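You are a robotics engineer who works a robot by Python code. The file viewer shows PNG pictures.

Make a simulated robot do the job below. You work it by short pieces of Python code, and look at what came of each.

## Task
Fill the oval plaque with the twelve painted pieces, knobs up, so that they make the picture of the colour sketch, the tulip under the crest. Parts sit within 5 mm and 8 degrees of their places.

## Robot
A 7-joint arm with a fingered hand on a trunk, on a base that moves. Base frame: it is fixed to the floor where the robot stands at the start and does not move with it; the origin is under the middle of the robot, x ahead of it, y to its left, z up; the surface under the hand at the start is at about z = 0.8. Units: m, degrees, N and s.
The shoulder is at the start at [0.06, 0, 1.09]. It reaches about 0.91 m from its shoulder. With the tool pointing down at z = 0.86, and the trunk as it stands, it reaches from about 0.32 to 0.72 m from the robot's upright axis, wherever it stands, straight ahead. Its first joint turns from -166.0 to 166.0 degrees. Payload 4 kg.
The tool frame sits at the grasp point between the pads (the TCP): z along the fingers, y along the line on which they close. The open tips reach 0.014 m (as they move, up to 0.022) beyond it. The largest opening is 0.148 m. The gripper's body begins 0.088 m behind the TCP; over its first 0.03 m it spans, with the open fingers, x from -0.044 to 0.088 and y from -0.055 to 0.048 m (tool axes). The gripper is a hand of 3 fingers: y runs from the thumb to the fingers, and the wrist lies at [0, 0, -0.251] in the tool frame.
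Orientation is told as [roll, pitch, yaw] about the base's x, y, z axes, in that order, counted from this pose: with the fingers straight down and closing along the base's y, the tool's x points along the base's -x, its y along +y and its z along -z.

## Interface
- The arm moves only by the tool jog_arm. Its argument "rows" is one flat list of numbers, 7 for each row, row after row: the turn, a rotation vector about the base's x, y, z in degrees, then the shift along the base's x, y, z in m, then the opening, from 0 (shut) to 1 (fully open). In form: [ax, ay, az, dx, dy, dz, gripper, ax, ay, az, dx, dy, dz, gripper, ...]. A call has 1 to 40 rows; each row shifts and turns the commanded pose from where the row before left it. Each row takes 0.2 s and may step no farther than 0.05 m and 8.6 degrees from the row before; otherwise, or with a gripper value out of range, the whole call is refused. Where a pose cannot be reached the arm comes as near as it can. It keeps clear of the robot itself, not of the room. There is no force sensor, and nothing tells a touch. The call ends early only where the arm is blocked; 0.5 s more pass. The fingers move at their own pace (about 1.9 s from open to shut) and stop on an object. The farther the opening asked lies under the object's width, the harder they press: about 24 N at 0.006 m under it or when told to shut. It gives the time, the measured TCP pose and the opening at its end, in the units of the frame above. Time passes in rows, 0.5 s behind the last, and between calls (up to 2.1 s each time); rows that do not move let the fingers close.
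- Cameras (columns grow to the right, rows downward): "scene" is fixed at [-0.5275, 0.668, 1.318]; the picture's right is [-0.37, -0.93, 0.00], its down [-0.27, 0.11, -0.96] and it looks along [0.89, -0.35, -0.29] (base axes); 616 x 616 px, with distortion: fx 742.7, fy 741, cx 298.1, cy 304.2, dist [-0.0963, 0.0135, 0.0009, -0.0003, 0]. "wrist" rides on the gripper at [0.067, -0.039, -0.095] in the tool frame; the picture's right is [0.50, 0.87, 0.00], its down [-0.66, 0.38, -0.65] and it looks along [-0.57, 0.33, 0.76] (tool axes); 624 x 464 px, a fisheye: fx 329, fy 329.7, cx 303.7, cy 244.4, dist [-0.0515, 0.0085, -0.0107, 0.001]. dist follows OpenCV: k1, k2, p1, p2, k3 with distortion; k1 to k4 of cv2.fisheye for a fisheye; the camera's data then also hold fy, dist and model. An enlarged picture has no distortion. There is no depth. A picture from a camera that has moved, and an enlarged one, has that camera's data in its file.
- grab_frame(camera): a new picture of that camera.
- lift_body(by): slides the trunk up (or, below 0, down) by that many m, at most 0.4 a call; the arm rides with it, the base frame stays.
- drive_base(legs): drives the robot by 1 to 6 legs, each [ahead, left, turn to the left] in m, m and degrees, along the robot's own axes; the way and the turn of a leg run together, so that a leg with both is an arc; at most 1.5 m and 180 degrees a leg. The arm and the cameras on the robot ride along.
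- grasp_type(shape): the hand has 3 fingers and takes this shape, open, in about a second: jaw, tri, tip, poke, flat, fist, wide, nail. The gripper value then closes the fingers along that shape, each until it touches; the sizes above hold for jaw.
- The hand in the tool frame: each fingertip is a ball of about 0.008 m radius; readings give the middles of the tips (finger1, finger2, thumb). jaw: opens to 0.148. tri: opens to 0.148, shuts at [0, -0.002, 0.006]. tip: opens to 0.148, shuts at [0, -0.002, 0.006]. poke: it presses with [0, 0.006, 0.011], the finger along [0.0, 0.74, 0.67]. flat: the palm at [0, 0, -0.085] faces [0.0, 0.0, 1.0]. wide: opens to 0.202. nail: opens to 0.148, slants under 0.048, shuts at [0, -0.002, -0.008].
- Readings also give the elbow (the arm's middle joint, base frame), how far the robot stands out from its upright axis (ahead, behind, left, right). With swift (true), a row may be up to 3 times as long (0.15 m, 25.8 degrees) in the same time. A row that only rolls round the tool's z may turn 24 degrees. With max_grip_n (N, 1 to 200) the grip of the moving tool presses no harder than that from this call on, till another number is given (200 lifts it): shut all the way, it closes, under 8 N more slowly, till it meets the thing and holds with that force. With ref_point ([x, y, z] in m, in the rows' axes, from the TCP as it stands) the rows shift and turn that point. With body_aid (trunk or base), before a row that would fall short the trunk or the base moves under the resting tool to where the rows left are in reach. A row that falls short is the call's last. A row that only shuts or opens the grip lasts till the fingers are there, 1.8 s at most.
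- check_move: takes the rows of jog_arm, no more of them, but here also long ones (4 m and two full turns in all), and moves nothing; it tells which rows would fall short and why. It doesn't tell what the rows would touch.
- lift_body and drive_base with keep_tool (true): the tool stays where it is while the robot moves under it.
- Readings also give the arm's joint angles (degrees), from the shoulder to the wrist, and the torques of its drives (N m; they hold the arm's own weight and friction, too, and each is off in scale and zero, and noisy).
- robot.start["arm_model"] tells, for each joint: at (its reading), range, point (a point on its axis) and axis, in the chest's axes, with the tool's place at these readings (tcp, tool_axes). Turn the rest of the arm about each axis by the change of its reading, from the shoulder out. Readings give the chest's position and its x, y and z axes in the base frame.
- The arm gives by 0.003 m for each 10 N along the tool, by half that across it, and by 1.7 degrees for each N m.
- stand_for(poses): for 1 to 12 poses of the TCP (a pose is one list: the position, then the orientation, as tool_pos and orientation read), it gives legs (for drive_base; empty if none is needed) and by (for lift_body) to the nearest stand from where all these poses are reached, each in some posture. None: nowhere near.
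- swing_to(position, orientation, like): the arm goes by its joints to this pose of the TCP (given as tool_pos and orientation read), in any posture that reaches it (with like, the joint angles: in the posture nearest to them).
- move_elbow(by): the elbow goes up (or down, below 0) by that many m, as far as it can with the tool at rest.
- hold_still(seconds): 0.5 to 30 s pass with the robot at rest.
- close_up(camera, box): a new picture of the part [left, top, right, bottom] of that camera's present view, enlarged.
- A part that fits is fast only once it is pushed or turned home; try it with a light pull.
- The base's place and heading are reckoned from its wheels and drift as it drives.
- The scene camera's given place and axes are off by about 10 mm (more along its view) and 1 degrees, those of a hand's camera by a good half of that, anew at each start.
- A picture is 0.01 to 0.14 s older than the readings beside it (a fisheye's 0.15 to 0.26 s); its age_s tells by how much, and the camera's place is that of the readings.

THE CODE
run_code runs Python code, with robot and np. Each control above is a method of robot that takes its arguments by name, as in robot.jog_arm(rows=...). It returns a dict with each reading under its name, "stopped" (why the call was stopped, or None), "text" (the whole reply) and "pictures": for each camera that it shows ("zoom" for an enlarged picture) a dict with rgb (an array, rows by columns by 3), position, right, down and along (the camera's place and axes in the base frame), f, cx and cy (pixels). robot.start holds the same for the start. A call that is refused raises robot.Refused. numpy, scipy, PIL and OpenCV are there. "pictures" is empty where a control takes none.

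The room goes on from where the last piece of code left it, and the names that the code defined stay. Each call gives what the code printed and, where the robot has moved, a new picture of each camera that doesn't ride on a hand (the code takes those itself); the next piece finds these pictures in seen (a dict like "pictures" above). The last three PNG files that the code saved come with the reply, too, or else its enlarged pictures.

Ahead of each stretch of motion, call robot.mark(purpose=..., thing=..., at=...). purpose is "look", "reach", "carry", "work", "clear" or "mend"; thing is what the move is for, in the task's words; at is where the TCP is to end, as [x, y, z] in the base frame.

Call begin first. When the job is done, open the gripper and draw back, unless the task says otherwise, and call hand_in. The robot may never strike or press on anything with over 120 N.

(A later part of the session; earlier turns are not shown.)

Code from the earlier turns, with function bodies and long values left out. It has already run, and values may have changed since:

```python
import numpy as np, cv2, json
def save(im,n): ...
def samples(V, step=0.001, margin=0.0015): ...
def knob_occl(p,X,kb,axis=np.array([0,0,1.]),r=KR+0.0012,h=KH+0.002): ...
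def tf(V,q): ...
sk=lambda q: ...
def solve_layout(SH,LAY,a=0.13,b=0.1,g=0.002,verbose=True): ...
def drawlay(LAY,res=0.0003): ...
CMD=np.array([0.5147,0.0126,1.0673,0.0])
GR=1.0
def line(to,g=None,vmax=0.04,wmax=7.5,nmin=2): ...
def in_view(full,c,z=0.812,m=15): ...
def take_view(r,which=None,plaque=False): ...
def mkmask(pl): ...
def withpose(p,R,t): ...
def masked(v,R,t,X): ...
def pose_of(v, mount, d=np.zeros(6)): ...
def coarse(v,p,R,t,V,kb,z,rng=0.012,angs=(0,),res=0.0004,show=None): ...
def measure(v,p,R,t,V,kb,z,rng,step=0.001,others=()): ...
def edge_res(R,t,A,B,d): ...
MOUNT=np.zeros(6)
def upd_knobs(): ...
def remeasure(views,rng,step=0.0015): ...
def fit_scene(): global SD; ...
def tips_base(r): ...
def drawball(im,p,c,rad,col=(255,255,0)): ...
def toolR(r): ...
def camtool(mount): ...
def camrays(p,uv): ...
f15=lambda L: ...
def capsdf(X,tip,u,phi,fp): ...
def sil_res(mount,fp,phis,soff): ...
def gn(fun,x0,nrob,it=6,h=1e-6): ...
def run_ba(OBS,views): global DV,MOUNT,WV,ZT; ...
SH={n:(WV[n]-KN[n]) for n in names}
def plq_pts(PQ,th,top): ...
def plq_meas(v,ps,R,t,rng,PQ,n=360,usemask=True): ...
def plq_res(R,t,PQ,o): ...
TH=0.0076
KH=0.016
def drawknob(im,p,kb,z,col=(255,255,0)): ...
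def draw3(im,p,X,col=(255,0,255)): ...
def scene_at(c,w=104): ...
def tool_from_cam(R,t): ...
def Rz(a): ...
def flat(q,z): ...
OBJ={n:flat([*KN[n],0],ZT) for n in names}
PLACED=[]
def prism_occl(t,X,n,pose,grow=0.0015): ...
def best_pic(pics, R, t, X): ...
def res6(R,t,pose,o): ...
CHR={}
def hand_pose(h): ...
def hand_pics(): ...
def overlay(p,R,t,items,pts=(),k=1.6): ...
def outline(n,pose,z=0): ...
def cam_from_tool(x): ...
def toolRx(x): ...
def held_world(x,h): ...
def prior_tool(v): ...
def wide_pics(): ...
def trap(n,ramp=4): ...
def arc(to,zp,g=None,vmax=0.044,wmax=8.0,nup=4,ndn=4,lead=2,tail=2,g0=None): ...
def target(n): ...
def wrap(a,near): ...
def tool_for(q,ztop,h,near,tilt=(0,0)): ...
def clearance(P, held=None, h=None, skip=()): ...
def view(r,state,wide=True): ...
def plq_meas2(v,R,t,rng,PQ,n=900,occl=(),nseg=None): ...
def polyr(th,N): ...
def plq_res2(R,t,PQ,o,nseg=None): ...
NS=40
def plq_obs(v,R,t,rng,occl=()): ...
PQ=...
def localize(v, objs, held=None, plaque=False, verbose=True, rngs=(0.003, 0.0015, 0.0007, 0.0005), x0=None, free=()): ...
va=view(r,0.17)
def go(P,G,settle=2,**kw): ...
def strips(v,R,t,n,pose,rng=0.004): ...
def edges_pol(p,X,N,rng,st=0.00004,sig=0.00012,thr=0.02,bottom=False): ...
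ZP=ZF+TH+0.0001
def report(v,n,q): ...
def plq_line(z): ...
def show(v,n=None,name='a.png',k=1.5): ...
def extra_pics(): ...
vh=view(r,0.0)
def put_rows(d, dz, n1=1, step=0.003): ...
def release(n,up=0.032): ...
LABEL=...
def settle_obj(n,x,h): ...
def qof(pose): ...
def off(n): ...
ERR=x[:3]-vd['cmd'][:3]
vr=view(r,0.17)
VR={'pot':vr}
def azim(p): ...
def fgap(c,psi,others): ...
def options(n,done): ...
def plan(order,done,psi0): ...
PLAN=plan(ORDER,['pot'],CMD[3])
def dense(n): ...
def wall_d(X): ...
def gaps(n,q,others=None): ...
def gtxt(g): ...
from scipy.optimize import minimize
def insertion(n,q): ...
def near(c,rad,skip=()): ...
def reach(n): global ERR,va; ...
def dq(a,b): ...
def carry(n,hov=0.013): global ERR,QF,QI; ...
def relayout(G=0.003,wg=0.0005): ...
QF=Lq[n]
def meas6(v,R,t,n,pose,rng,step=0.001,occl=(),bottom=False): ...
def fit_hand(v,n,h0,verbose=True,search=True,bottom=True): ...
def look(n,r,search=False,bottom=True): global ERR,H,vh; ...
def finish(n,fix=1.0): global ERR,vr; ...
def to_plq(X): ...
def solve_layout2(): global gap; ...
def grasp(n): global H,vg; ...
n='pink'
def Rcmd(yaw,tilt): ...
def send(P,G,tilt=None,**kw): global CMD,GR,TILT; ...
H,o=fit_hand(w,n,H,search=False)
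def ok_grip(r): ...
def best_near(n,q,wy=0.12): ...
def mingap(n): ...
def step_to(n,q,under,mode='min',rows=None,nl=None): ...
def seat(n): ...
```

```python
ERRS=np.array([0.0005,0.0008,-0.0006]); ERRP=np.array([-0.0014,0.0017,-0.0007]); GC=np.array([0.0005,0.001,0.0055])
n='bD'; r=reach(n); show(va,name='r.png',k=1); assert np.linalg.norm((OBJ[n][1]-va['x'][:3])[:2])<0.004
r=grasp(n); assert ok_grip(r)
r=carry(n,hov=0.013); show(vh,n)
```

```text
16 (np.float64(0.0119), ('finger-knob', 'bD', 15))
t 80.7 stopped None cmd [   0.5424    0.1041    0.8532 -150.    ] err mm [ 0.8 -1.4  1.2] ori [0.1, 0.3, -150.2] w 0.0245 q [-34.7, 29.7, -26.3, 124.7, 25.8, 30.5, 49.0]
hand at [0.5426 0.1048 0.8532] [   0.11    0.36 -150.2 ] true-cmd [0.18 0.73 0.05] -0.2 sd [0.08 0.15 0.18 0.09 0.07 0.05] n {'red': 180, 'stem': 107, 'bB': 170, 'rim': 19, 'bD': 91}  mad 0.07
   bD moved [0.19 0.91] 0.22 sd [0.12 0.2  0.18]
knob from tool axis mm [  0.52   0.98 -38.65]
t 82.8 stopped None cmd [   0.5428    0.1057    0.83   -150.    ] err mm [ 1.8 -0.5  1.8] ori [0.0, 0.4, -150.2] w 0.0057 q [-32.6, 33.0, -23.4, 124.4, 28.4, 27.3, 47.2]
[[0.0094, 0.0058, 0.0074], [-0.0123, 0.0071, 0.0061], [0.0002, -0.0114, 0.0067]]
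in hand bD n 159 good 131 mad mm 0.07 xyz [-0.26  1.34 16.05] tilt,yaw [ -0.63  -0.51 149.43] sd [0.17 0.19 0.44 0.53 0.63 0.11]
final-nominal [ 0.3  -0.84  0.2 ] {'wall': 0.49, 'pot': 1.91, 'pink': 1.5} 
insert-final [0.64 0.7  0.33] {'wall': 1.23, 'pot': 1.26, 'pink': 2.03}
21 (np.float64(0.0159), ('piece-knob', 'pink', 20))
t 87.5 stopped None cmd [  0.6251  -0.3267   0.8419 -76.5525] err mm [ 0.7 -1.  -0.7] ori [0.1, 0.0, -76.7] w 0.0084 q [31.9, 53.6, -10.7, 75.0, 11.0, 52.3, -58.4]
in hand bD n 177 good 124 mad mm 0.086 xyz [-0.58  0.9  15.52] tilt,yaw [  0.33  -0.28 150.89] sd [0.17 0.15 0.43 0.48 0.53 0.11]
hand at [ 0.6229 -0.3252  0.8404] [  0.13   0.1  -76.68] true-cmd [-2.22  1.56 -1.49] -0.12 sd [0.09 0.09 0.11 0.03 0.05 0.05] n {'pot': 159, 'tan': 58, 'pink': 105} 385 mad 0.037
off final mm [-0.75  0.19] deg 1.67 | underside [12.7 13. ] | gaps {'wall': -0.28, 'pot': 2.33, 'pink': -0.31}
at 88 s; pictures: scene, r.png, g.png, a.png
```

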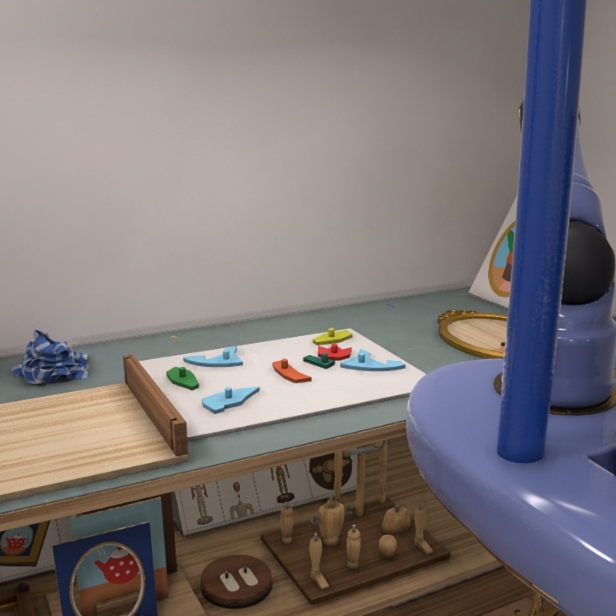

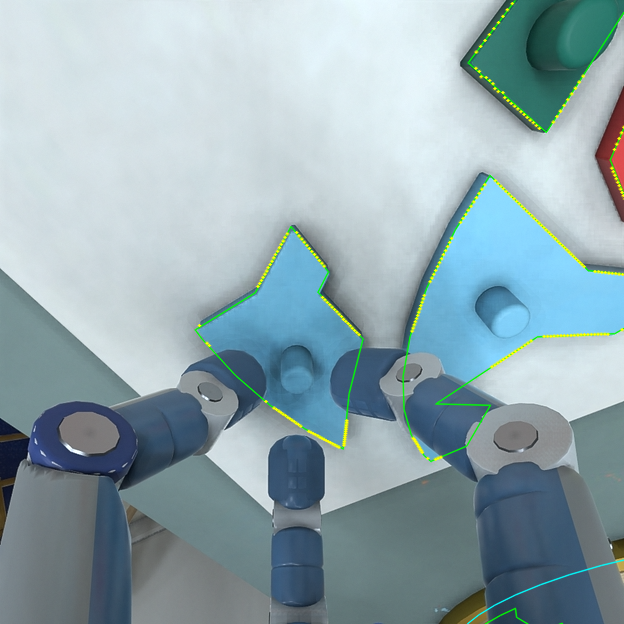

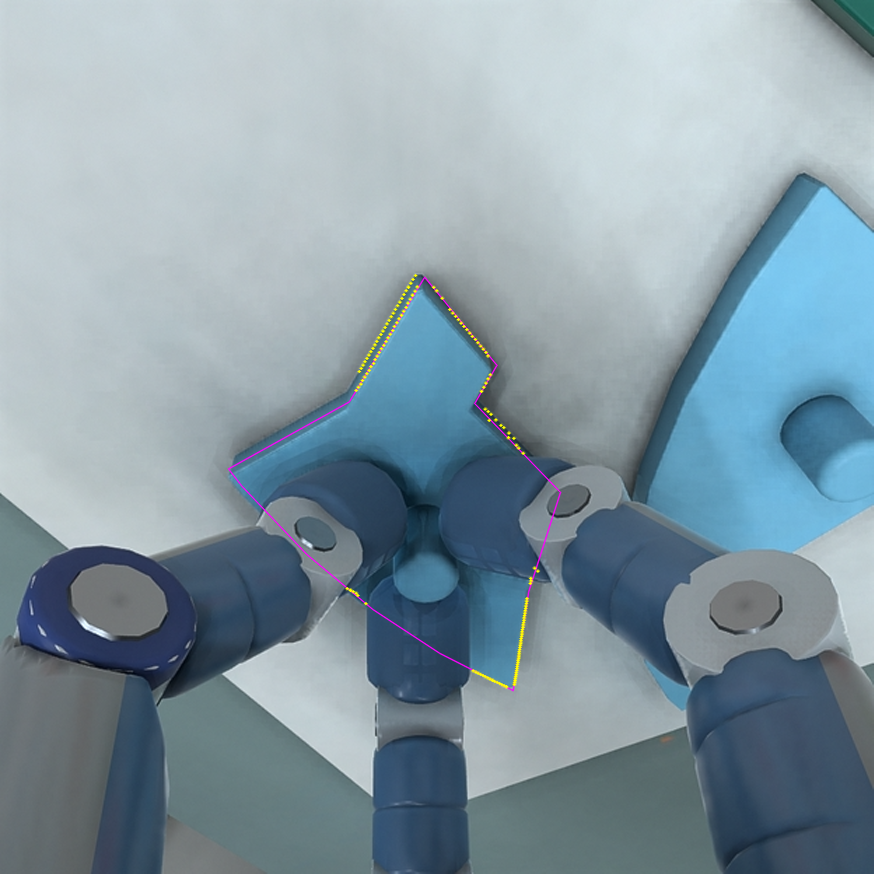

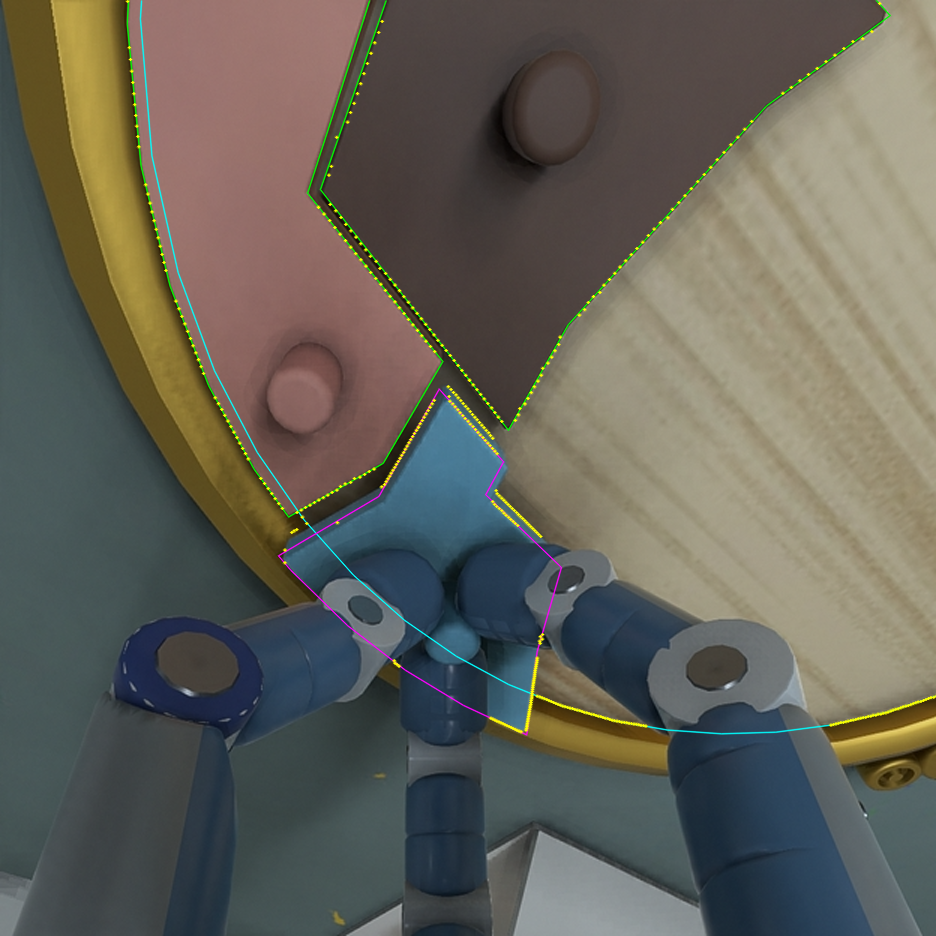

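```python
def colour_ok(ct,n):
    ch=ct/(ct.sum(1,keepdims=True)+1e-6)-1/3; c0=CHR[n]-1/3; s=np.linalg.norm(ch,axis=1); s0=np.linalg.norm(c0)
    hue=((ch@c0)/(s*s0+1e-9)>0.8)&(s>0.35*s0)&(s<3*s0)
    return hue|(np.linalg.norm(ch-c0,axis=1)<0.05)|((n=='pot')&(np.linalg.norm(ch-c0,axis=1)<0.11))
def meas6(v,R,t,n,pose,rng,step=0.001,occl=(),bottom=False):
    Ro,to=pose; V=SH[n]; E,T,X,N=samples(V,step,0.0018); c=(t-to)@Ro
    w=TH*((c[:2]-X)*N).sum(1)/c[2]; out=[]
    for z,sel in ((0,~((w>0.00015)&(w<0.0009))),(-TH,(w>0.00015)&bottom)):
        if sel.sum()==0: continue
        Xl=np.c_[X[sel],np.full(sel.sum(),z)]; X3=Xl@Ro.T+to; N3=np.c_[N[sel],np.zeros(sel.sum())]@Ro.T; e=E[sel]
        ok=~masked(v,R,t,X3)&~knob_occl(dict(position=t),X3,to,Ro[:,2],h=KH+0.001)
        if z<0: ok&=~prism_occl(t,X3+N3*0.0006,n,pose,0.0)
        for m,pm in occl:
            if m==n: continue
            if np.linalg.norm(pm[1]-to)<0.12: ok&=~knob_occl(dict(position=t),X3,pm[1],pm[0][:,2],h=KH+0.001)
            if np.linalg.norm(pm[1]-to)<0.2: ok&=~prism_occl(t,X3,m,pm)
        k=best_pic(v['pics'],R,t,X3)
        for j in set(k[ok])-{-1}:
            q=ok&(k==j); s,o,ct=edges_pol(withpose(v['pics'][j],R,t),X3[q],N3[q],rng,bottom=z<0); o&=colour_ok(ct,n)
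            d=(X3[q]+N3[q]*s[:,None]-t)@R.T; d/=np.linalg.norm(d,axis=1,keepdims=True); eq=e[q][o]
            out.append((np.c_[V[eq],np.full(len(eq),z)],np.c_[V[(eq+1)%len(V)],np.full(len(eq),z)],d[o],eq))
    if not out: return np.zeros((0,3)),np.zeros((0,3)),np.zeros((0,3)),np.zeros(0,int)
    return [np.concatenate(q) for q in zip(*out)]
def fit_hand(v,n,h0,verbose=True,search=True,bottom=True):
    R,t=camtool(MOUNT); pr=np.array([GC[0],GC[1],0.016,0,0]); sd=np.array([0.0007,0.0007,0.0006,0.02,0.02]); best=None
    st=[(0,0,dy,0.0012) for dy in ((0,-2,2,-4,4) if search else (0,-1.5,1.5))]+[(a,b,0,0.0007) for a,b in ((0.8,0),(-0.8,0),(0,0.8),(0,-0.8))]
    for i,(dx,dy,dw,r0) in enumerate(st):
        h=np.array(h0 if r0>0.001 else best[1],float); h+=[dx*1e-3,dy*1e-3,0,0,0,np.radians(dw)]
        for rng in (r0,0.0007,0.0005):
            o=meas6(v,R,t,n,hand_pose(h),rng,step=0.0007,bottom=bottom); m=len(o[0])
            h,C,rr=gn(lambda x:np.r_[res6(R,t,hand_pose(x),o)/(0.0001+rng*0.1),(x[:5]-pr)/sd,(x[5]-h0[5])/0.2],h,m,it=4)
        sc=np.sum(1/(1+rr[:m]**2))
        if best is None or sc>best[0]: best=(sc,h,C,rr,m,o)
    sc,h,C,rr,m,o=best; v['oh']=o; v['h']=h
    if verbose: print('in hand',n,'n',m,'good',round(sc),'mad mm',round(np.median(np.abs(rr[:m]))*0.15,3),'xyz',np.round(h[:3]*1000,2),'tilt,yaw',np.round(np.degrees(h[3:]),2),'sd',np.round(np.sqrt(np.diag(C))*[1e3,1e3,1e3,57,57,57],2))
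    return h,o
import time; t0=time.time(); look(n,r,search=True); print(time.time()-t0); show(vh,n)
save(np.clip(strips(vh,*camtool(MOUNT),n,hand_pose(H),0.003)*1.3,0,255).astype(np.uint8),'b.png')
```

```text
in hand bD n 270 good 215 mad mm 0.056 xyz [-1.28  2.24 15.76] tilt,yaw [  1.43   0.05 150.21] sd [0.15 0.12 0.37 0.32 0.42 0.08]
hand at [ 0.6228 -0.3252  0.8404] [  0.14   0.12 -76.7 ] true-cmd [-2.27  1.53 -1.52] -0.14 sd [0.08 0.08 0.1  0.03 0.05 0.05] n {'pot': 161, 'tan': 58, 'pink': 122} 388 mad 0.037
off final mm [ 0.39 -0.2 ] deg 0.98 | underside [11.5 13.4] | gaps {'wall': -0.02, 'pot': 2.41, 'pink': 1.18}
31.134087324142456
at 88 s; pictures: a.png, b.png
```

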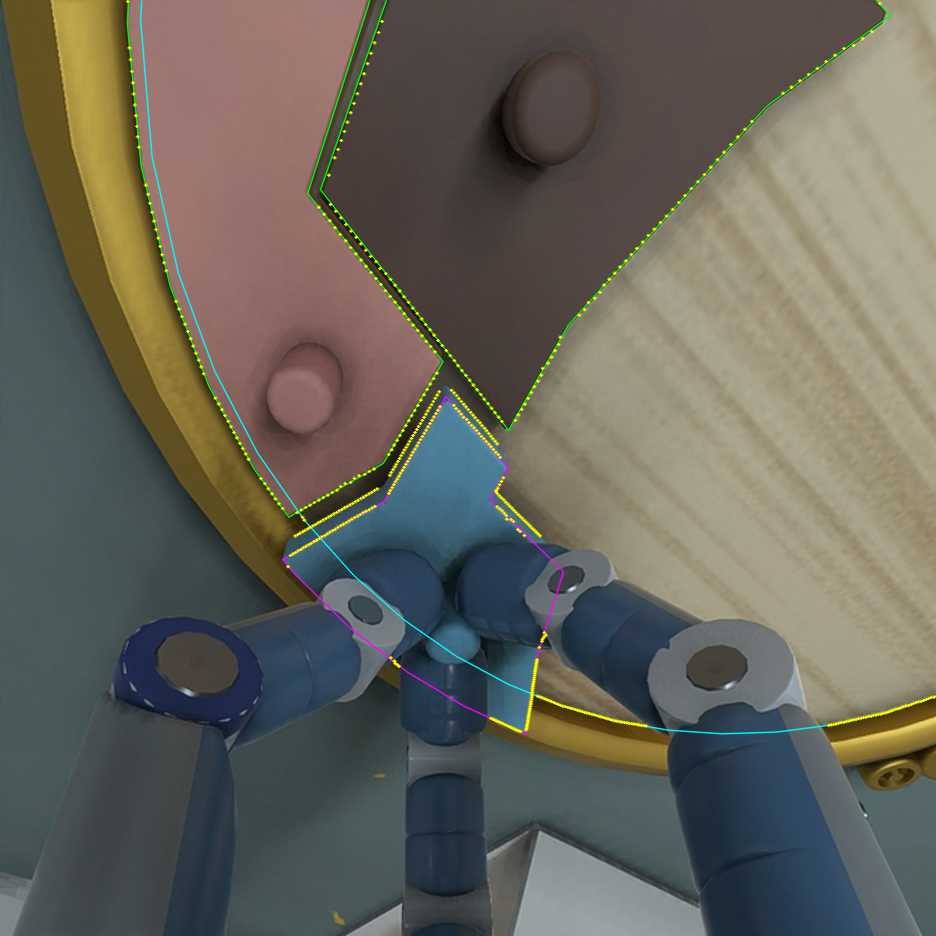

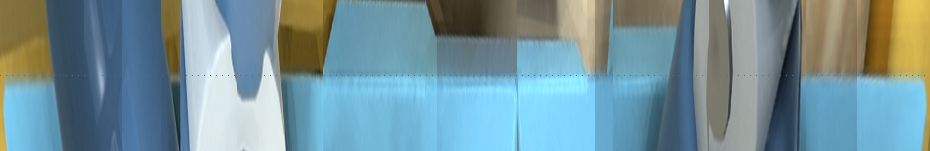

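```python
def enter(n,need=0.0005):
    r=step_to(n,best_near(n,vh['q']),0.0090,rows=4,nl=3)
    if mingap(n)>need:
        q=vh['q'] if mingap(n)>0.0009 else best_near(n,vh['q'],wy=5)
        r=step_to(n,q,0.003,rows=4,nl=1); return r,True
    return r,False
r,ok=enter(n); show(vh,n); print(ok)
```

```text
  shift [ 0.87  0.88 -0.4 ] {'wall': 1.25, 'pot': 1.29, 'pink': 2.5}
t 88.8 stopped None cmd [  0.6257  -0.326    0.8394 -76.9537] err mm [ 0.4 -0.6  0.6] ori [0.1, 0.0, -77.2] w 0.0083 q [31.7, 53.9, -10.8, 74.7, 11.1, 52.3, -57.8]
in hand bD n 274 good 220 mad mm 0.046 xyz [-1.14  2.33 15.73] tilt,yaw [  1.37   0.02 151.07] sd [0.14 0.12 0.37 0.32 0.42 0.09]
hand at [ 0.6246 -0.3242  0.8387] [  0.11   0.12 -77.19] true-cmd [-1.18  1.88 -0.75] -0.24 sd [0.08 0.09 0.1  0.03 0.05 0.05] n {'pot': 162, 'tan': 56, 'pink': 145} 382 mad 0.036
off final mm [2.2  0.95] deg 1.34 | underside [ 9.8 11.7] | gaps {'wall': 1.39, 'pot': 1.24, 'pink': 2.96}
t 90.1 stopped None cmd [  0.6257  -0.326    0.8326 -76.9537] err mm [-0.2 -2.2  0.3] ori [0.1, 0.0, -77.2] w 0.0078 q [31.8, 54.5, -10.7, 74.7, 11.1, 51.7, -57.9]
in hand bD n 169 good 148 mad mm 0.031 xyz [-1.01  2.27 15.53] tilt,yaw [  1.49   0.11 151.04] sd [0.18 0.15 0.41 0.35 0.46 0.1 ]
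hand at [ 0.6243 -0.3249  0.8327] [  0.08   0.05 -77.1 ] true-cmd [-1.44  1.14  0.16] -0.15 sd [0.08 0.08 0.1  0.03 0.05 0.05] n {'pot': 161, 'tan': 55, 'pink': 144} 377 mad 0.03
off final mm [1.81 0.31] deg 1.39 | underside [4.  6.1] | gaps {'wall': 0.64, 'pot': 1.89, 'pink': 2.4}
True
at 90 s; pictures: scene, a.png
```

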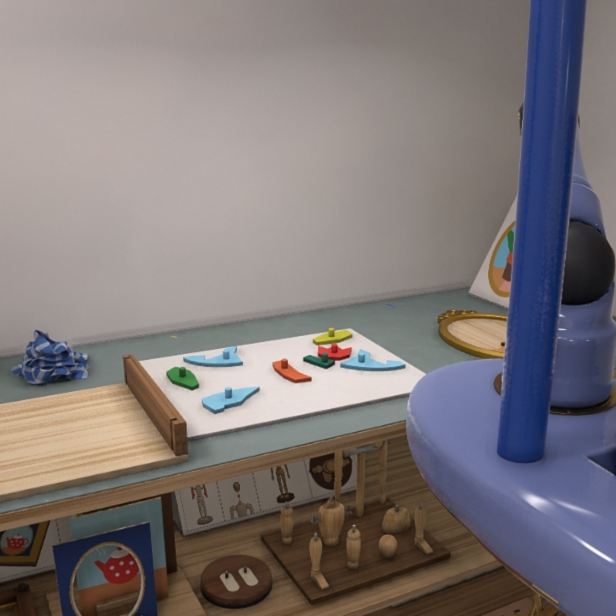

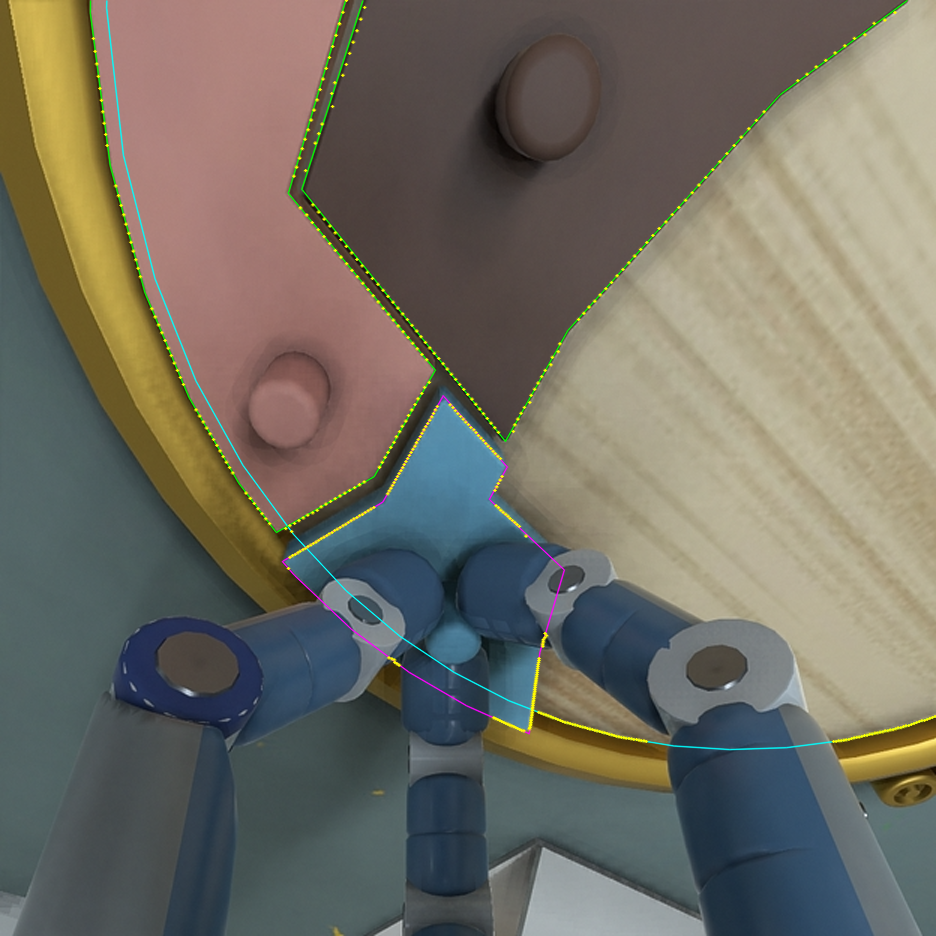

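```python
def seat(n):
    r=step_to(n,QF,-0.0001,mode='mean',rows=4,nl=4); assert vh['zb'].max()<0.0022 and vh['zb'].mean()<0.0012,'not down'
    e=np.linalg.norm(tf(SH[n],vh['q'])-tf(SH[n],QF),axis=1).max(); print('worst point off mm',round(e*1000,2))
    return finish(n,fix=1.0 if e>0.001 else 0.0)
r=seat(n); show(vr)
```

```text
t 91.4 stopped None cmd [  0.6242  -0.3263   0.8272 -78.3483] err mm [0.8 0.  1.8] ori [0.0, 0.0, -78.3] w 0.0076 q [31.8, 54.8, -10.8, 75.2, 11.5, 51.0, -57.2]
in hand bD n 172 good 153 mad mm 0.026 xyz [-1.37  1.97 15.44] tilt,yaw [  0.47  -0.36 150.1 ] sd [0.18 0.14 0.42 0.36 0.46 0.1 ]
hand at [ 0.6225 -0.3241  0.8281] [  0.17   0.14 -78.22] true-cmd [-1.7   2.17  0.84] 0.13 sd [0.07 0.07 0.09 0.03 0.05 0.05] n {'pot': 162, 'tan': 53, 'pink': 144} 375 mad 0.032
off final mm [0.1  0.61] deg -0.67 | underside [0.4 0.8] | gaps {'wall': 0.62, 'pot': 0.98, 'pink': 1.33}
worst point off mm 1.11
t 94.3 stopped None cmd [  0.6241  -0.3269   0.8586 -77.682 ] err mm [-1.1 -1.3 -0.1] ori [0.1, -0.1, -77.8] w 0.0259 q [31.9, 51.8, -10.9, 75.0, 10.8, 54.1, -57.4]
hand at [ 0.6223 -0.3255  0.8575] [  0.15   0.17 -77.71] true-cmd [-1.8   1.46 -1.17] -0.02 sd [0.08 0.09 0.1  0.03 0.05 0.05] n {'pot': 157, 'tan': 62, 'pink': 126, 'bD': 112} 391 mad 0.037
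   bD moved [0.41 0.23] -0.51 sd [0.12 0.09 0.13]
bD lies: off nominal (array([ 0.73, -0.48]), np.float64(-0.45)) off final [ 0.43  0.36 -0.65] {'wall': 0.31, 'pot': 1.21, 'pink': 1.73}
at 94 s; pictures: scene, a.png
```

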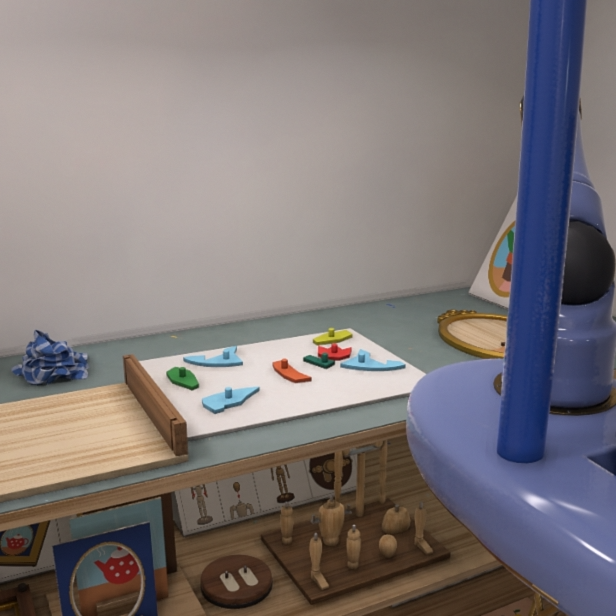

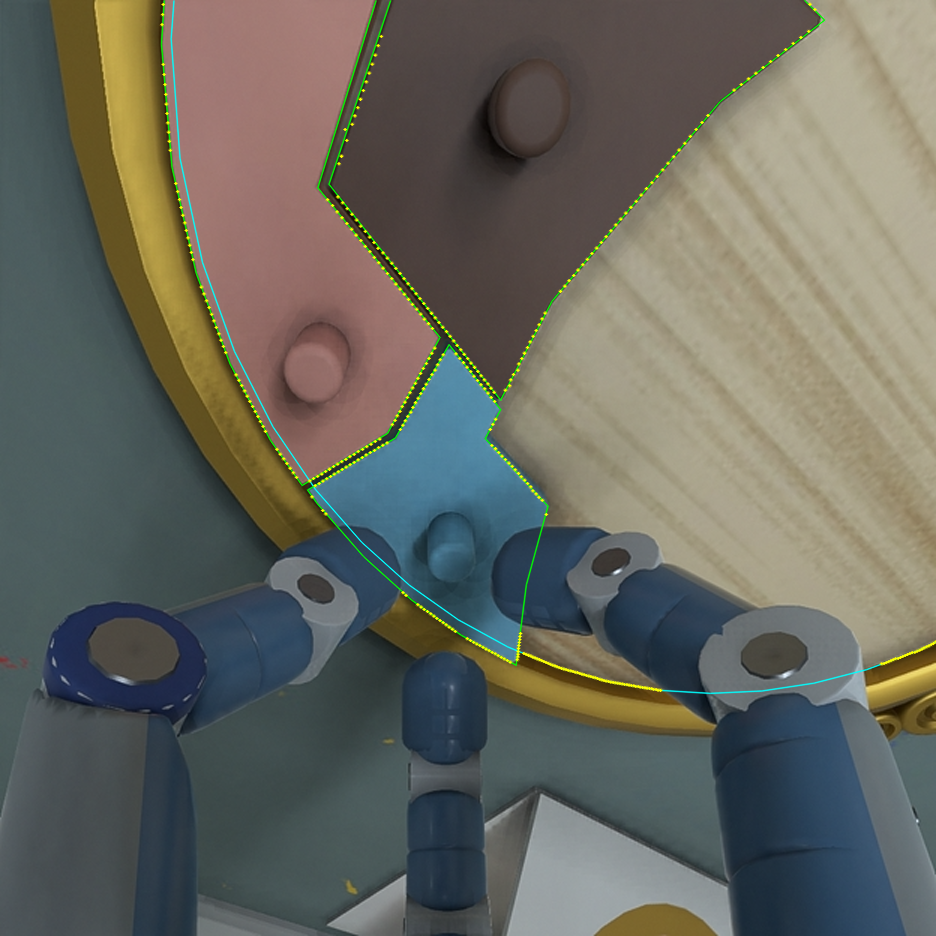

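```python
def fit_hand(v,n,h0,verbose=True,search=True,bottom=True):
    R,t=camtool(MOUNT); pr=np.array([GC[0],GC[1],0.016,0,0]); sd=np.array([0.001,0.001,0.0006,0.02,0.02]); best=None
    st=[(0,0,dy,0.0015 if search else 0.0012) for dy in ((0,-2,2,-4,4) if search else (0,-1.5,1.5))]+[(a,b,0,0.0007) for a,b in ((1,0),(-1,0),(0,1),(0,-1),(-0.8,0.6),(0.8,-0.6))]
    for i,(dx,dy,dw,r0) in enumerate(st):
        h=np.array(h0 if r0>0.001 else best[1],float); h+=[dx*1e-3,dy*1e-3,0,0,0,np.radians(dw)]
        for rng in (r0,0.0007,0.0005):
            o=meas6(v,R,t,n,hand_pose(h),rng,step=0.0007,bottom=bottom); m=len(o[0])
            h,C,rr=gn(lambda x:np.r_[res6(R,t,hand_pose(x),o)/(0.0001+rng*0.1),(x[:5]-pr)/sd,(x[5]-h0[5])/0.2],h,m,it=4)
        sc=np.sum(1/(1+rr[:m]**2))
        if best is None or sc>best[0]: best=(sc,h,C,rr,m,o)
    sc,h,C,rr,m,o=best; v['oh']=o; v['h']=h
    if verbose: print('in hand',n,'n',m,'good',round(sc),'mad mm',round(np.median(np.abs(rr[:m]))*0.15,3),'xyz',np.round(h[:3]*1000,2),'tilt,yaw',np.round(np.degrees(h[3:]),2),'sd',np.round(np.sqrt(np.diag(C))*[1e3,1e3,1e3,57,57,57],2))
    return h,o
GC=np.array([0.0,0.001,0.0055])
def carry(n,hov=0.013):
    global QF,QI,ERR
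    QF=relayout()[n]-[0.0003,0,0]; QI=insertion(n,QF); print('final-nominal',np.round(dq(QF,target(n))*[1e3,1e3,57.3],2),gtxt(gaps(n,QF)),'\ninsert-final',np.round(dq(QI,QF)*[1e3,1e3,57.3],2),gtxt(gaps(n,QI)))
    ERR=ERRP.copy(); T=tool_for(QI,ZP+hov,H,PLAN[n][1]); T[:3]-=ERR
    P,G=arc(T,0.876,vmax=0.04,tail=3,ndn=5); c=clearance(P,n,H); print(len(P),c); assert c[0]>0.003
    robot.mark(purpose='carry',thing=LABEL[n],at=[float(QF[0]),float(QF[1]),0.828])
    r=go(P,G); assert r['grip_width']>0.004,'lost it'
    look(n,r,search=True); return r
def ok_grip(r): return 0.005<r['grip_width']<0.0125 and 0.0148<H[2]<0.0174
def pick(n):
    r=reach(n); show(va,name='r.png',k=1); assert np.linalg.norm((OBJ[n][1]-va['x'][:3])[:2])<0.004
    r=grasp(n); assert ok_grip(r)
    return carry(n)
ERRP=np.array([-0.0017,0.0017,-0.001])
n='bC'; r=pick(n); show(vh,n)
```

```text
22 (np.float64(0.0119), ('finger-knob', 'bC', 21))
t 99.2 stopped None cmd [   0.5552    0.3621    0.8532 -145.    ] err mm [ 1.1 -0.3  0.9] ori [0.1, 0.1, -145.1] w 0.026 q [-59.7, 45.4, -25.3, 93.4, 24.6, 46.6, 79.1]
hand at [0.5571 0.3641 0.854 ] [   0.26    0.1  -145.25] true-cmd [1.87 2.04 0.76] -0.25 sd [0.17 0.16 0.2  0.06 0.05 0.06] n {'green': 133, 'bA': 248, 'rim': 59, 'bC': 116}  mad 0.067
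   bC moved [0.1  1.22] -0.42 sd [0.23 0.18 0.15]
knob from tool axis mm [ -1.27  -0.02 -39.36]
t 101.4 stopped None cmd [   0.5538    0.3627    0.8293 -145.    ] err mm [ 0.3 -0.   1.4] ori [0.0, 0.1, -145.1] w 0.0087 q [-58.9, 48.0, -24.0, 93.3, 25.7, 44.1, 78.4]
[[0.0108, 0.0065, 0.006], [-0.0126, 0.0086, 0.0056], [0.0003, -0.0108, 0.006]]
in hand bC n 304 good 254 mad mm 0.044 xyz [-0.64  0.86 16.24] tilt,yaw [  0.02  -0.55 145.41] sd [0.1  0.07 0.25 0.2  0.4  0.11]
final-nominal [ 0.06  0.84 -0.13] {'wall': 0.23, 'pot': 2.54, 'tan': 1.18} 
insert-final [ 1.81 -0.94 -0.64] {'wall': 1.57, 'pot': 1.65, 'tan': 2.7}
23 (np.float64(0.0167), ('piece-knob', 'tan', 20))
t 106.6 stopped None cmd [  0.6224  -0.1792   0.8424 -54.8242] err mm [ 2.3 -0.8  1.6] ori [0.2, 0.0, -55.1] w 0.0071 q [20.3, 42.0, -6.0, 97.6, 6.4, 40.6, -64.5]
in hand bC n 285 good 234 mad mm 0.043 xyz [-0.68  2.11 15.98] tilt,yaw [  0.29  -0.39 141.92] sd [0.12 0.08 0.24 0.22 0.46 0.11]
hand at [ 0.6223 -0.1773  0.8418] [  0.3    0.03 -54.94] true-cmd [-0.07  1.89 -0.61] -0.11 sd [0.08 0.07 0.1  0.03 0.04 0.05] n {'pot': 158, 'tan': 145, 'pink': 179, 'bD': 92} 219 mad 0.059
off final mm [ 4.49 -0.  ] deg -4.25 | underside [13.5 13.9] | gaps {'wall': -0.25, 'pot': 3.7, 'tan': 3.89}
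at 107 s; pictures: scene, r.png, g.png, a.png
```

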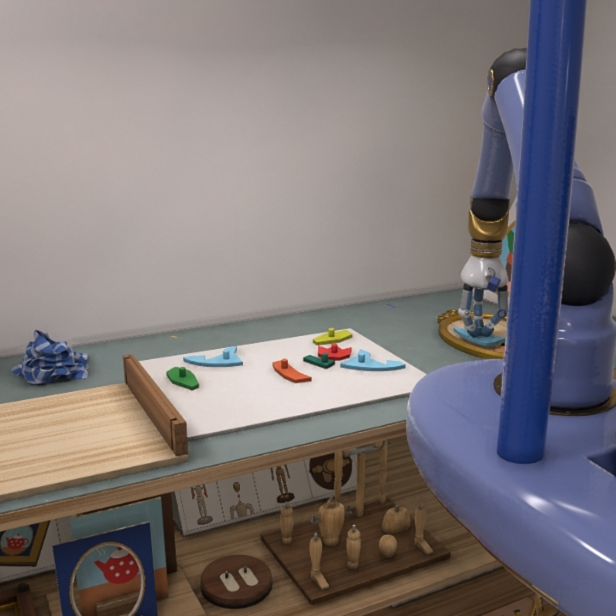

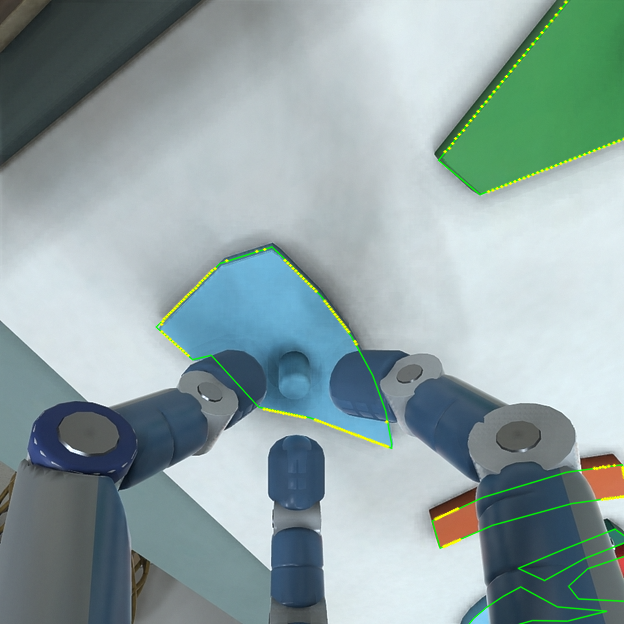

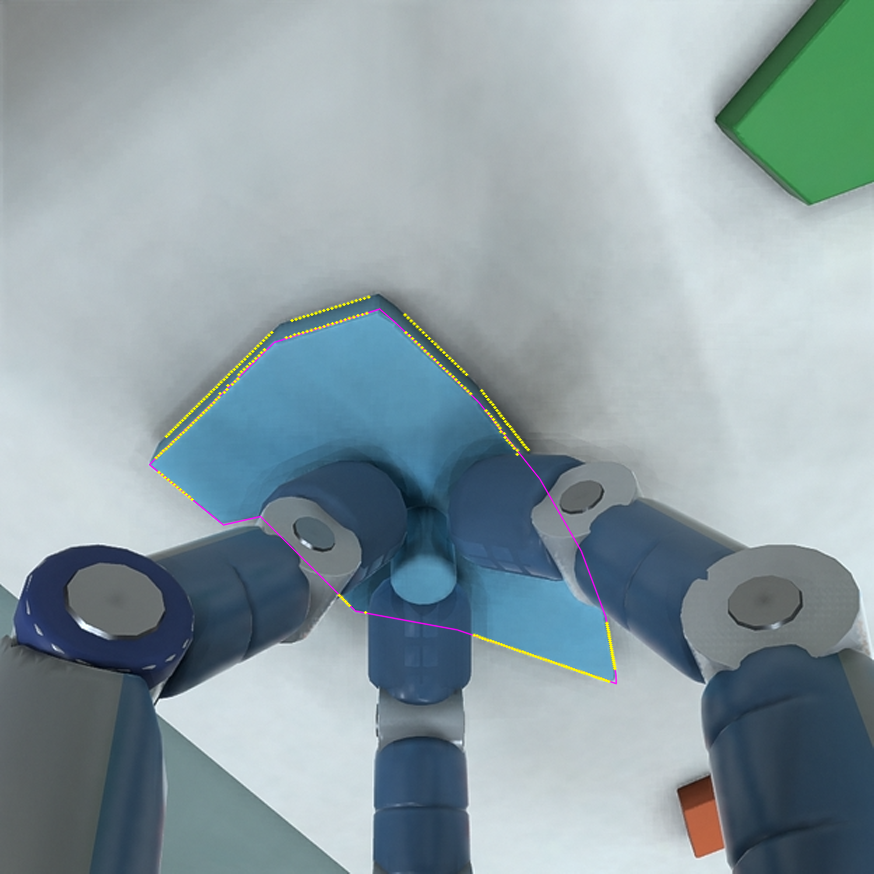

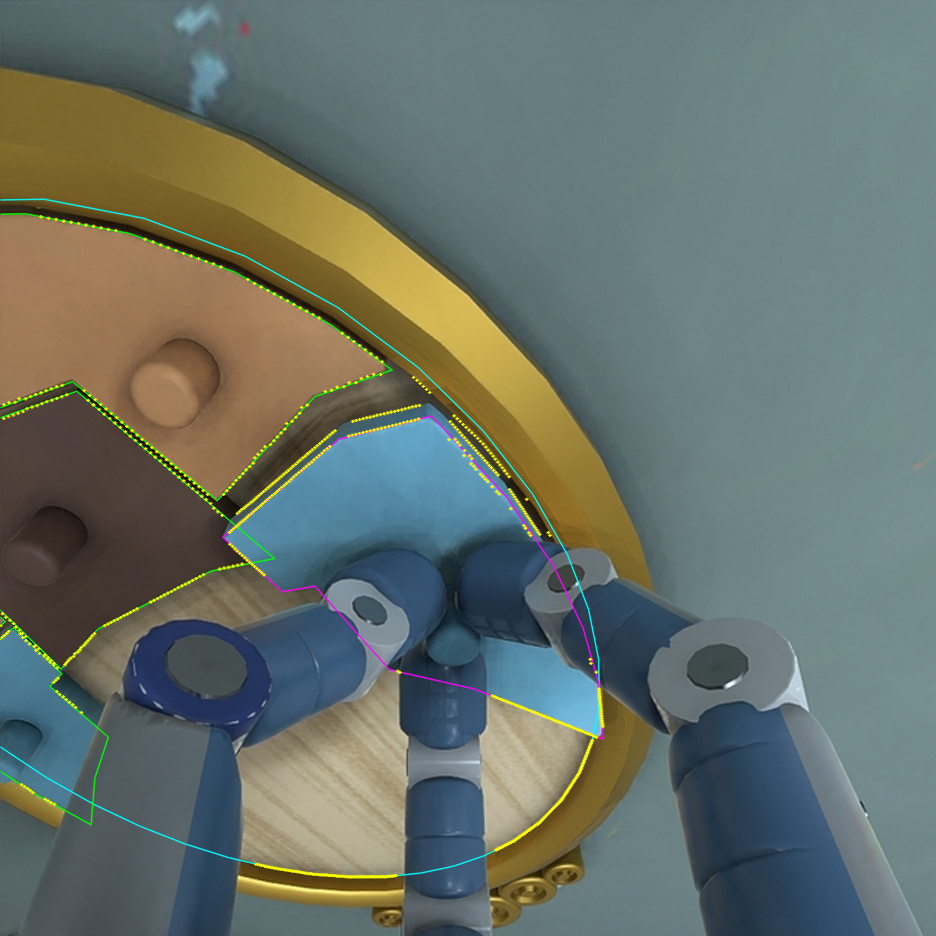

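```python
def best_near(n,q,wy=0.12,wf=0.02):
    def f(y):
        qq=q+y*[1e-3,1e-3,np.radians(1)]; g=np.array(list(gaps(n,qq).values()))*1000
        return np.log(np.sum(np.exp(-4*np.r_[g,2.4])))/4+0.02*(y[0]**2+y[1]**2)+wy*y[2]**2+wf*np.sum((dq(qq,QF)*[1e3,1e3,57.3])**2)
    y=minimize(f,np.zeros(3),method='Nelder-Mead',options=dict(initial_simplex=np.vstack([np.zeros(3),np.eye(3)*0.7]),xatol=0.03,fatol=0.003)).x
    qq=q+y*[1e-3,1e-3,np.radians(1)]; print('  shift',np.round(y,2),gtxt(gaps(n,qq))); return qq
def enter(n,need=0.0005):
    r=step_to(n,best_near(n,vh['q'],wy=0.02),0.0088,rows=4,nl=4)
    if mingap(n)>need:
        q=vh['q'] if mingap(n)>0.001 else best_near(n,vh['q'],wy=5,wf=0)
        r=step_to(n,q,0.0025,rows=4,nl=1); return r,True
    return r,False
r,ok=enter(n); show(vh,n); print(ok)
```

```text
shift [-1.19 -0.85  2.86] {'wall': 1.73, 'pot': 1.77, 'tan': 3.81}
t 107.9 stopped None cmd [  0.6214  -0.1799   0.8376 -51.9616] err mm [2.2 0.8 0.6] ori [0.2, 0.0, -51.9] w 0.0071 q [21.0, 42.4, -5.1, 98.0, 5.6, 39.9, -67.2]
in hand bC n 290 good 253 mad mm 0.039 xyz [-0.6   2.14 15.95] tilt,yaw [  0.38  -0.6  141.89] sd [0.1  0.07 0.24 0.2  0.4  0.11]
hand at [ 0.6209 -0.1776  0.8372] [  0.24   0.09 -51.86] true-cmd [-0.55  2.32 -0.39] 0.1 sd [0.08 0.07 0.1  0.03 0.04 0.05] n {'pot': 164, 'tan': 145, 'pink': 180, 'bD': 107} 203 mad 0.068
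off final mm [ 3.   -0.09] deg -1.2 | underside [9.  9.5] | gaps {'wall': 0.97, 'pot': 2.49, 'tan': 3.82}
  shift [ 0.08 -0.76 -0.01] {'wall': 1.73, 'pot': 1.75, 'tan': 3.68}
t 109.2 stopped None cmd [  0.6215  -0.1803   0.8311 -51.9738] err mm [ 0.9 -1.5 -0.2] ori [0.2, 0.0, -51.9] w 0.0068 q [21.2, 43.2, -5.0, 97.9, 5.7, 39.2, -67.3]
in hand bC n 189 good 168 mad mm 0.033 xyz [-0.64  2.14 15.97] tilt,yaw [ -0.78  -0.26 141.45] sd [0.12 0.1  0.33 0.21 0.51 0.14]
hand at [ 0.621  -0.1784  0.8306] [  0.26   0.12 -51.93] true-cmd [-0.46  1.92 -0.56] 0.05 sd [0.08 0.07 0.09 0.03 0.04 0.05] n {'pot': 136, 'tan': 145, 'pink': 180, 'bD': 107} 194 mad 0.057
off final mm [ 3.33 -0.73] deg -1.7 | underside [1.7 3.8] | gaps {'wall': 1.45, 'pot': 2.05, 'tan': 3.74}
True
at 109 s; pictures: scene, a.png
```

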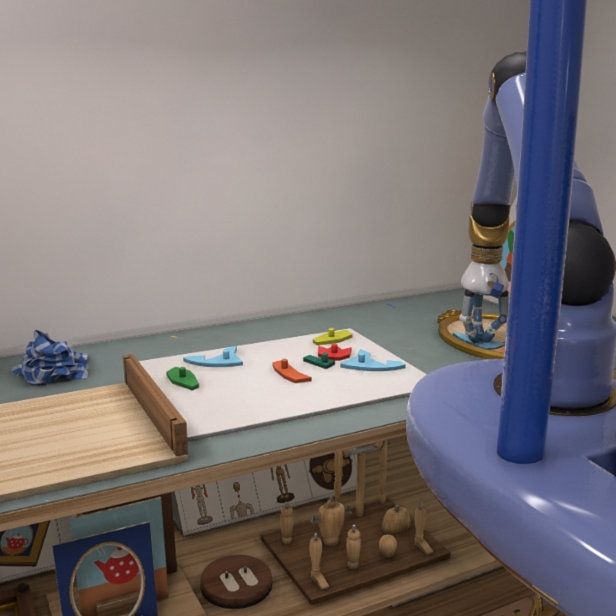

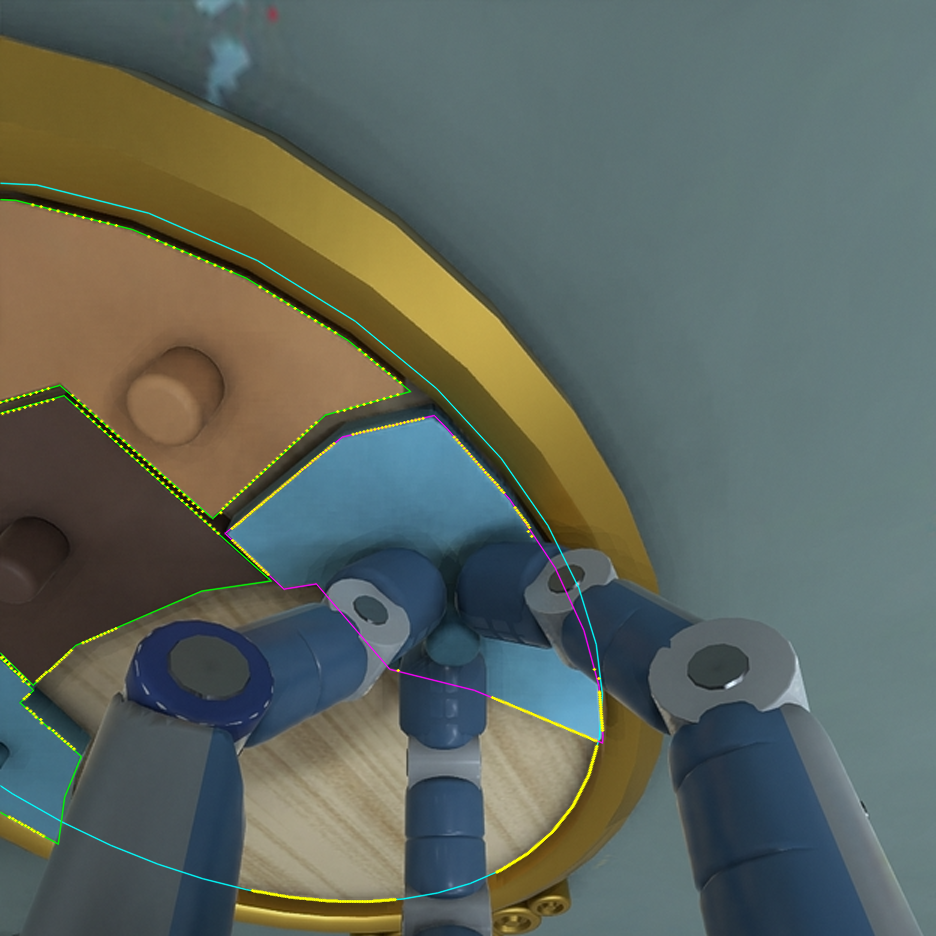

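```python
r=seat(n); show(vr)
def refine_placed(keys=None):
    # joint fit of the placed pieces over the views taken after each release (a piece counts from its own release on)
    keys=keys or list(VR); vs=[VR[k] for k in keys]; seen_=[PLACED[:PLACED.index(k)+1] for k in keys]
    x=np.r_[np.concatenate([v['x'] for v in vs]),np.concatenate([qof(OBJ[m]) for m in PLACED]),ZP]; nv=len(vs); x0=x.copy()
    ob=lambda y,m:flat(y[6*nv+3*PLACED.index(m):6*nv+3*PLACED.index(m)+3],y[-1])
    for rng in (0.0008,0.0005):
        O=[];OP=[]
        for i,(v,ms) in enumerate(zip(vs,seen_)):
            R,t=cam_from_tool(x[6*i:6*i+6]); oc=[(m,ob(x,m)) for m in ms]
            O.append({m:o for m in ms for o in [meas6(v,R,t,m,ob(x,m),rng,step=0.0015,occl=oc)] if len(o[0])>5}); OP.append(plq_obs(v,R,t,0.001,oc))
        m_=sum(len(o[0]) for d in O for o in d.values())+sum(len(o[0]) for o in OP)
        def f(y):
            r=[];p=[]
            for i,v in enumerate(vs):
                R,t=cam_from_tool(y[6*i:6*i+6]); r+=[res6(R,t,ob(y,m),o)/0.00015 for m,o in O[i].items()]+[plq_res2(R,t,PQ,OP[i],NS)[0]/0.00015]
                p.append((y[6*i+3:6*i+6]-prior_tool(v)[3:])/np.radians([0.12,0.12,0.25]))
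            return np.concatenate(r+p+[(y[6*nv:-1]-x0[6*nv:-1])/np.tile([0.002,0.002,0.04],len(PLACED))])
        x,C,rr=gn(f,x,m_,it=3)
    print('joint: mad',round(np.median(np.abs(rr[:m_]))*0.15,3),'top z',round(x[-1],5),'ZP',round(ZP,5))
    for i,v in enumerate(vs): v['x']=x[6*i:6*i+6].copy()
    for m in PLACED:
        old=qof(OBJ[m]); OBJ[m]=ob(x,m); print('  ',m,'change',np.round(dq(qof(OBJ[m]),old)*[1e3,1e3,57.3],2),'off nominal',off(m))
    for m in PLACED: print('  ',m,gtxt(gaps(m,qof(OBJ[m]))))
    return x[-1]
ZP=refine_placed()
```

```text
t 110.5 stopped None cmd [  0.6184  -0.1797   0.8284 -50.2726] err mm [ 0.6 -0.2  1.2] ori [0.0, -0.1, -50.8] w 0.0068 q [21.5, 43.1, -4.6, 98.7, 5.3, 38.5, -68.4]
in hand bC n 188 good 169 mad mm 0.037 xyz [-0.45  2.36 15.81] tilt,yaw [  0.47  -0.54 141.49] sd [0.12 0.1  0.33 0.21 0.51 0.13]
hand at [ 0.6176 -0.1774  0.8281] [  0.21   0.05 -50.5 ] true-cmd [-0.89  2.28 -0.32] -0.22 sd [0.07 0.06 0.09 0.03 0.04 0.04] n {'pot': 139, 'tan': 155, 'pink': 179, 'bD': 112} 200 mad 0.056
off final mm [-0.3   0.35] deg -0.23 | underside [0.  0.6] | gaps {'wall': -0.34, 'pot': 3.12, 'tan': 0.82}
worst point off mm 0.67
t 113.1 stopped None cmd [  0.6184  -0.1797   0.8602 -50.2726] err mm [-0.7 -1.3  0.6] ori [0.1, 0.0, -50.8] w 0.0248 q [21.3, 39.4, -4.9, 98.5, 4.8, 42.3, -67.9]
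hand at [ 0.6178 -0.1772  0.86  ] [  0.24   0.05 -50.53] true-cmd [-0.6   2.44 -0.14] -0.26 sd [0.08 0.08 0.1  0.04 0.04 0.04] n {'pot': 152, 'tan': 145, 'pink': 182, 'bD': 67, 'bC': 130} 211 mad 0.061
   bC moved [0.21 0.01] -0.06 sd [0.12 0.11 0.13]
bC lies: off nominal (array([-0.04,  1.2 ]), np.float64(-0.43)) off final [-0.1   0.36 -0.3 ] {'wall': -0.28, 'pot': 3.12, 'tan': 1.0}
joint: mad 0.037 top z 0.81253 ZP 0.81214
   pot change [-0.2 -0.   0.1] off nominal (array([ 0.11, -0.13]), np.float64(-0.41))
   tan change [-0.3  -0.    0.03] off nominal (array([-0.27,  0.01]), np.float64(0.02))
   pink change [-0.08  0.1   0.17] off nominal (array([-0.13, -0.55]), np.float64(0.37))
   bD change [-0.07  0.13  0.1 ] off nominal (array([ 0.66, -0.36]), np.float64(-0.36))
   bC change [-0.37  0.07  0.15] off nominal (array([-0.41,  1.27]), np.float64(-0.28))
   pot {'tan': 1.16, 'pink': 1.62, 'bD': 1.16, 'bC': 3.09}
   tan {'wall': 1.0, 'pot': 1.16, 'pink': 2.13, 'bC': 0.97}
   pink {'wall': 0.56, 'pot': 1.62, 'tan': 2.13, 'bD': 1.7}
   bD {'wall': 0.52, 'pot': 1.16, 'pink': 1.7}
   bC {'wall': -0.44, 'pot': 3.09, 'tan': 0.97}
at 113 s; pictures: scene, a.png
```

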